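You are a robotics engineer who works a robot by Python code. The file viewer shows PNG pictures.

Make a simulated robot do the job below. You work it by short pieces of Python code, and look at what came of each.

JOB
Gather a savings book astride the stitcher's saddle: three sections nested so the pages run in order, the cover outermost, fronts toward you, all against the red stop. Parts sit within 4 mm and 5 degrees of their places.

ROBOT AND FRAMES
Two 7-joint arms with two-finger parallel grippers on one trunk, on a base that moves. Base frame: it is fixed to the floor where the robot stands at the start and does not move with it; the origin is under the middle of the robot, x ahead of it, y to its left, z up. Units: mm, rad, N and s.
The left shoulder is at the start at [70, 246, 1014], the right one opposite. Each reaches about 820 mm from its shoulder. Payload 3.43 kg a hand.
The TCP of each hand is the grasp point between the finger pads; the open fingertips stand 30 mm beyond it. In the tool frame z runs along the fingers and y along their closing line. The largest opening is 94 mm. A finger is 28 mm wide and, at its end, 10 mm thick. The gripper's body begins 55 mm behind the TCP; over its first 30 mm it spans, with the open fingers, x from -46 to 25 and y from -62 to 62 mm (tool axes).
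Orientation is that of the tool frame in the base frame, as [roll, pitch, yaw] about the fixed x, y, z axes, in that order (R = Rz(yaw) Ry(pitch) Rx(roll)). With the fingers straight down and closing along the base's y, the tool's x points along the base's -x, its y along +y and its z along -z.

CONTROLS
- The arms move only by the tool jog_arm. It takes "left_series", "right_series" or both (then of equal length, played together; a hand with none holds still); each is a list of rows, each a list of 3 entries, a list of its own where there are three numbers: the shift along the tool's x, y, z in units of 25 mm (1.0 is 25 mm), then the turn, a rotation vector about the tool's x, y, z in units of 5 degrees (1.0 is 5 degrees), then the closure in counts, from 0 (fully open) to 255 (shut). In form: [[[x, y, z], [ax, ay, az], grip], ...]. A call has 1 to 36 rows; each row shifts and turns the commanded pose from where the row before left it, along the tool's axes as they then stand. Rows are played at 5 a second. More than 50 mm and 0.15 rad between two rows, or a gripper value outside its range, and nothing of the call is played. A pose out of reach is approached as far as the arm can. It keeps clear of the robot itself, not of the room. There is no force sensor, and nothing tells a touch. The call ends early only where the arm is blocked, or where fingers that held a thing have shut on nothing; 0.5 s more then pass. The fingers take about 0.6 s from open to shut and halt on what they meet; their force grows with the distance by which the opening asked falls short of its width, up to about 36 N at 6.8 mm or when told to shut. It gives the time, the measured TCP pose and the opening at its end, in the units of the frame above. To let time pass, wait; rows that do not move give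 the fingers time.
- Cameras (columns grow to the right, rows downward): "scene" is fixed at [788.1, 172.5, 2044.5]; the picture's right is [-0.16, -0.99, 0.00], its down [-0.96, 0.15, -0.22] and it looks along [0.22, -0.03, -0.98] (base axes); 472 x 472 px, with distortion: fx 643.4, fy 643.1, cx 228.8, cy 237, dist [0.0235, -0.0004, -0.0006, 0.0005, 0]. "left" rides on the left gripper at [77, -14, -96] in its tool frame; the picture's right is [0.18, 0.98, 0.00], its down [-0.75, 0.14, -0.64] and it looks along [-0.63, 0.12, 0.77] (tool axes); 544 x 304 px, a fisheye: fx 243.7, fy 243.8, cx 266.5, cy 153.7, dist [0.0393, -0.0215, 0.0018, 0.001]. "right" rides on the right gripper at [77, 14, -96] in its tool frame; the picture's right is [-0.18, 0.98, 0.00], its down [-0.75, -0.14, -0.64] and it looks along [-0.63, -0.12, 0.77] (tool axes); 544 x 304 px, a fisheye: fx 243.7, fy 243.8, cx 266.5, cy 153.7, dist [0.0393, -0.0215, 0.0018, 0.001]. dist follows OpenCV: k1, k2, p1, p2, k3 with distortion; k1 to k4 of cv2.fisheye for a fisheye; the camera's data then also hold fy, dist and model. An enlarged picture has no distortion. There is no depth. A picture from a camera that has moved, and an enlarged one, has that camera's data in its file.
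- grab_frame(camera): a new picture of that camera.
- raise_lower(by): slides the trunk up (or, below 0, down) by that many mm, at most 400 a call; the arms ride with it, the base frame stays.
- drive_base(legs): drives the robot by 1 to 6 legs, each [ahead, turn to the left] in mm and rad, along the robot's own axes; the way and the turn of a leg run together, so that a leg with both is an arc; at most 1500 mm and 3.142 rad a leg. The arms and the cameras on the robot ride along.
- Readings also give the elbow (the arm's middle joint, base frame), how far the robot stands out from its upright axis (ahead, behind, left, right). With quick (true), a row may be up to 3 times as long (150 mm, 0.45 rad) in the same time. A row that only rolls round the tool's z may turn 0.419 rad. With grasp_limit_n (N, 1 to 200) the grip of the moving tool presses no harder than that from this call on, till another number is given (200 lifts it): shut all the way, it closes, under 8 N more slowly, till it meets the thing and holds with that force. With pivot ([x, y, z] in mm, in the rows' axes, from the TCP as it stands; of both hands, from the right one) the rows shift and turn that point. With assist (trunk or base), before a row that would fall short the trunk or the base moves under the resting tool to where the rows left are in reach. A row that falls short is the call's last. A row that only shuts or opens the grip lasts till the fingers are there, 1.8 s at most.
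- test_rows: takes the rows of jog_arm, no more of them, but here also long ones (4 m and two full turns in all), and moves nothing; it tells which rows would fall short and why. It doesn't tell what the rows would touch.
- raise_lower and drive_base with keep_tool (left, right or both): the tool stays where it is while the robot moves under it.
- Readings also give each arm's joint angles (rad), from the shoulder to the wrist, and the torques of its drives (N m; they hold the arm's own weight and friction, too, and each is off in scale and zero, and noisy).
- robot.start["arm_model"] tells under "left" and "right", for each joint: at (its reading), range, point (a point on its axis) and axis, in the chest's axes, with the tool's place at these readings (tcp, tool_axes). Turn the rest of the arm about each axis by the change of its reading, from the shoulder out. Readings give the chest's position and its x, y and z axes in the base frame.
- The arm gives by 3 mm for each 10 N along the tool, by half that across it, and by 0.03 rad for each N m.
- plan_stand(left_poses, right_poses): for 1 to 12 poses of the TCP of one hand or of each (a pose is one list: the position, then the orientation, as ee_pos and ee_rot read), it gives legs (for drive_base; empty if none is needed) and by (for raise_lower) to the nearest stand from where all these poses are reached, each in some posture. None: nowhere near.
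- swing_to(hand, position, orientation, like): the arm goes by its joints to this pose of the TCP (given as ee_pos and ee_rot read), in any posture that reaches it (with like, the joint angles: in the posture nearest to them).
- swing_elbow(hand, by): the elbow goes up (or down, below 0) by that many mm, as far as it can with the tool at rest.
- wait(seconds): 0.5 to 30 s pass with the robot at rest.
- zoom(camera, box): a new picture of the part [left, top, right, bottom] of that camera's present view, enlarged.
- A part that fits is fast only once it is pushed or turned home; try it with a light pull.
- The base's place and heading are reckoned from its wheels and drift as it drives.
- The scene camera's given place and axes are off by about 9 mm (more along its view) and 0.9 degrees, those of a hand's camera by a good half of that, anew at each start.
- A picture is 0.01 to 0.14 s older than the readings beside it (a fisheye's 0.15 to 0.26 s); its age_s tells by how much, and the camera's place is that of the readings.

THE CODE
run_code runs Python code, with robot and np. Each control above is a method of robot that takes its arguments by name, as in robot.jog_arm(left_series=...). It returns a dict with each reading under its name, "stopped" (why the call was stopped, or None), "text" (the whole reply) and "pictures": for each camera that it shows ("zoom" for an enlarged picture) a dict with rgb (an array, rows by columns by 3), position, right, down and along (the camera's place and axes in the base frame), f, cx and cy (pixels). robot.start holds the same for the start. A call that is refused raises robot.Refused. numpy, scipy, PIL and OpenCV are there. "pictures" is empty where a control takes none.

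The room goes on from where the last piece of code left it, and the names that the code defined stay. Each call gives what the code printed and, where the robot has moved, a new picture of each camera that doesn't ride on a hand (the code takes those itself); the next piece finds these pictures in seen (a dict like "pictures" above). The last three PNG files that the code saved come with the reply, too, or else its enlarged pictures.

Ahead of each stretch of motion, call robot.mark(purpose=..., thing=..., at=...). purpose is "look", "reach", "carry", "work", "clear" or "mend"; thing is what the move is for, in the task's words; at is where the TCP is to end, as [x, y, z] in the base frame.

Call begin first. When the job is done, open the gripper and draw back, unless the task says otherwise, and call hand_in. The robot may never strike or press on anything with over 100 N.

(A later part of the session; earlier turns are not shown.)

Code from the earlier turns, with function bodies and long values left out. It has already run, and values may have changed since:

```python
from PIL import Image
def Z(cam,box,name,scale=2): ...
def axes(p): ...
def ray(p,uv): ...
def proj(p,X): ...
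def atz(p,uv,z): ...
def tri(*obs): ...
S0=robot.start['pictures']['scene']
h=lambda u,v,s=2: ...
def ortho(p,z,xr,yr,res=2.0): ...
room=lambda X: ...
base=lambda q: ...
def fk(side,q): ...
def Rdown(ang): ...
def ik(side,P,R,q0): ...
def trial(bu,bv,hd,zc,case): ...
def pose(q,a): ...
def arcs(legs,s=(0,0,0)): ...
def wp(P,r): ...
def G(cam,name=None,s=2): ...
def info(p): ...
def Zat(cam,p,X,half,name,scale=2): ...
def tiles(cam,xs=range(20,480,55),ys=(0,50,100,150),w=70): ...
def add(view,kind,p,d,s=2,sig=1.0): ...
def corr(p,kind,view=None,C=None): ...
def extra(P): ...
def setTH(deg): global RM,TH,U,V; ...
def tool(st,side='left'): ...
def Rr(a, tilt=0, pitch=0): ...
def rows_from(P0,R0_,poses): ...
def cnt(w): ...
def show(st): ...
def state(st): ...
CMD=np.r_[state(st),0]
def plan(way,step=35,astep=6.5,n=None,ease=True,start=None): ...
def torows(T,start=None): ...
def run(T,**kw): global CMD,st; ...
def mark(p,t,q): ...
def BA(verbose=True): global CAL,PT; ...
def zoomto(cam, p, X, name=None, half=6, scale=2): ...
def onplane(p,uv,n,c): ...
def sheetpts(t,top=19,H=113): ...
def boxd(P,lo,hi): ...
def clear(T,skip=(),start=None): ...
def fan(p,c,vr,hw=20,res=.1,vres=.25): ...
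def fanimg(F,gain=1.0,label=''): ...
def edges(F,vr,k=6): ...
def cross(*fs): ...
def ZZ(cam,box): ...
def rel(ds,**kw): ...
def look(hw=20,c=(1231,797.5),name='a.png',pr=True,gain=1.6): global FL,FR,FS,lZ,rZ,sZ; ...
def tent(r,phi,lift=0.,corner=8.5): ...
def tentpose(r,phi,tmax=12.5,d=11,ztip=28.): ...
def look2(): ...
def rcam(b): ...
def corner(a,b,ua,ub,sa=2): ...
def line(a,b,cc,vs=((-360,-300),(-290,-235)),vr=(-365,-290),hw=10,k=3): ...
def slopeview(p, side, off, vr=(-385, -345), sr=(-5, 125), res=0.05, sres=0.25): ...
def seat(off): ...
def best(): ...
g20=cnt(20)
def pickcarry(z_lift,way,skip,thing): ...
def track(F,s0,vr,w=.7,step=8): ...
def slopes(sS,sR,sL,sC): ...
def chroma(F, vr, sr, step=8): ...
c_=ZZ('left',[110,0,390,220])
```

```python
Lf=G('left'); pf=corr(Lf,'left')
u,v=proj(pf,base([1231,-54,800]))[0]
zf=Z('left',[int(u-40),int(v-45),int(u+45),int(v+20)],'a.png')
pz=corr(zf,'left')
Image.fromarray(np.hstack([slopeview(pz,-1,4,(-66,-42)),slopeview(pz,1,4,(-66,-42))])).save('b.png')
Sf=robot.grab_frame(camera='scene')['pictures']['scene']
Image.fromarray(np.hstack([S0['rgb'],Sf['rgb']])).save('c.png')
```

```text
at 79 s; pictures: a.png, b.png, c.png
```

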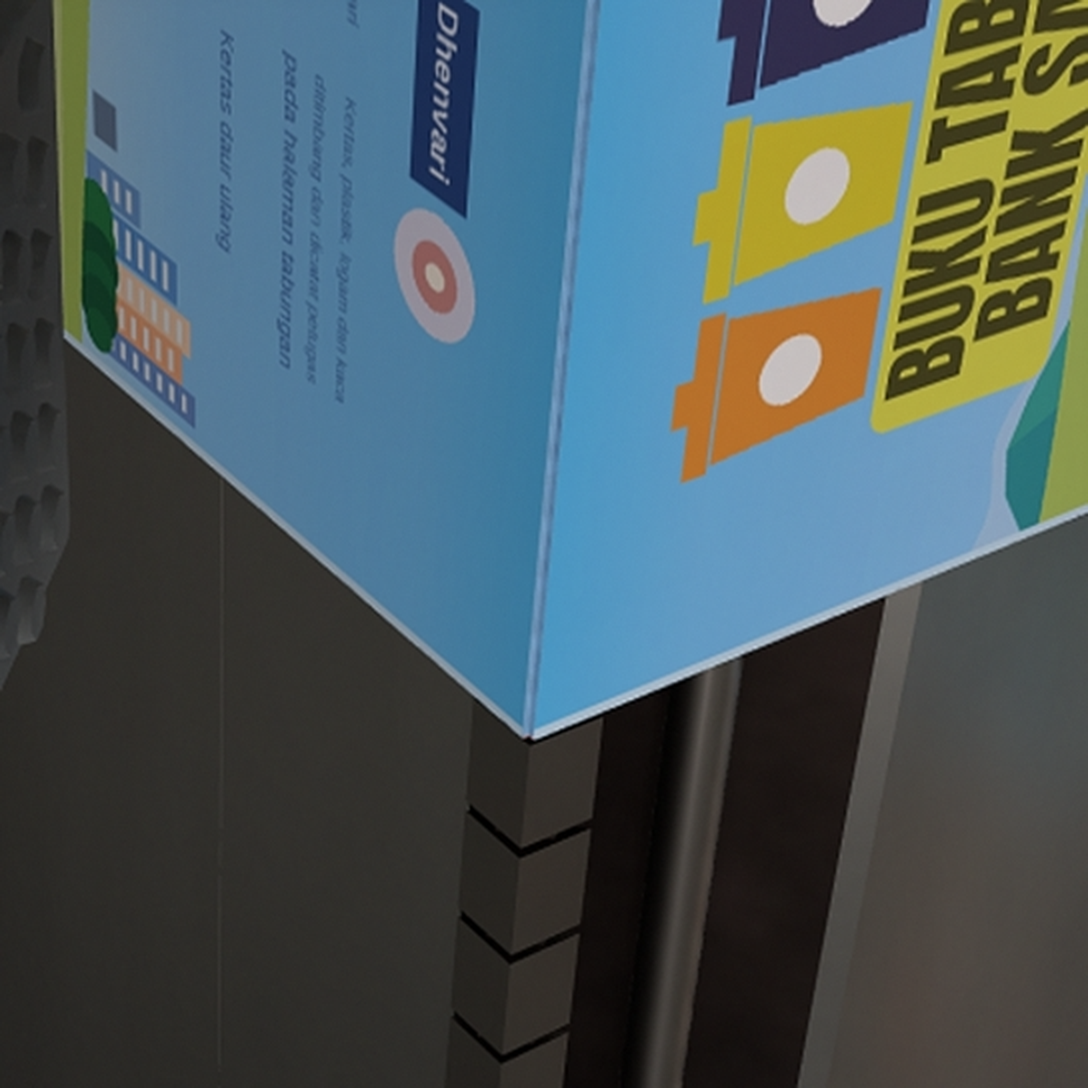

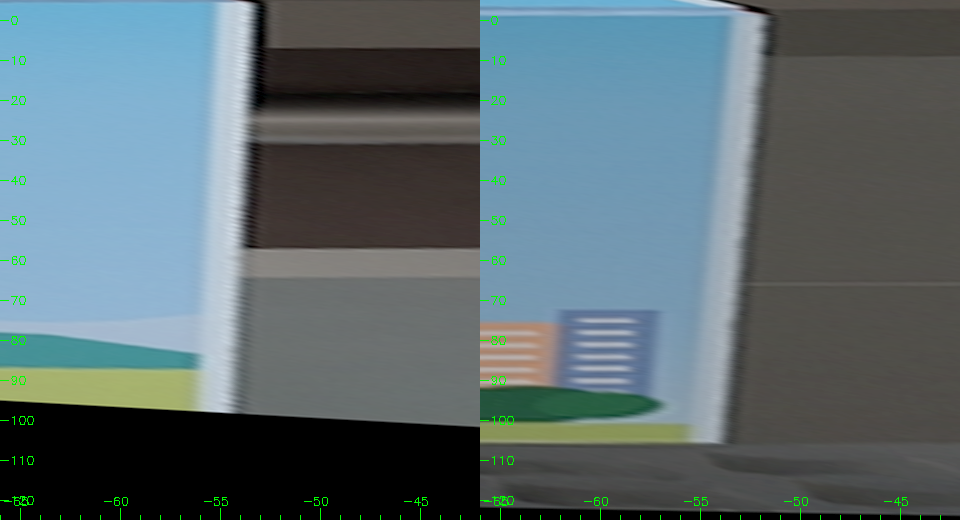

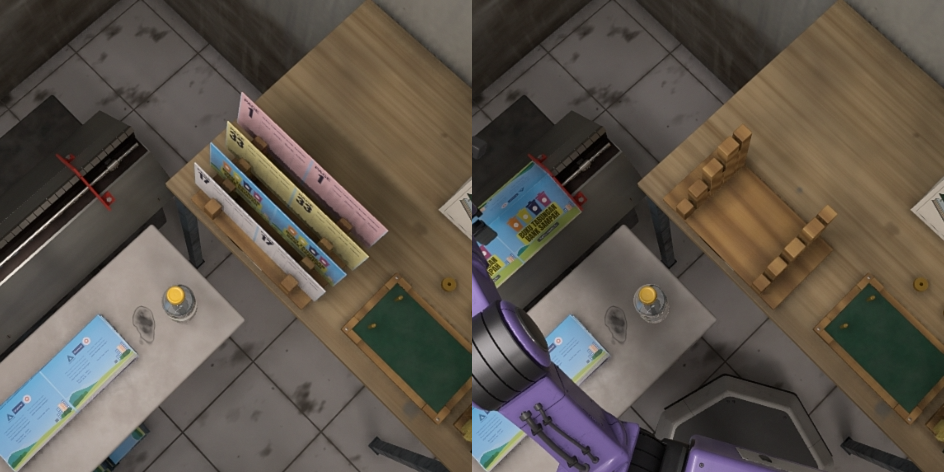

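Request:
hand_in()

```text
Handed in.
```

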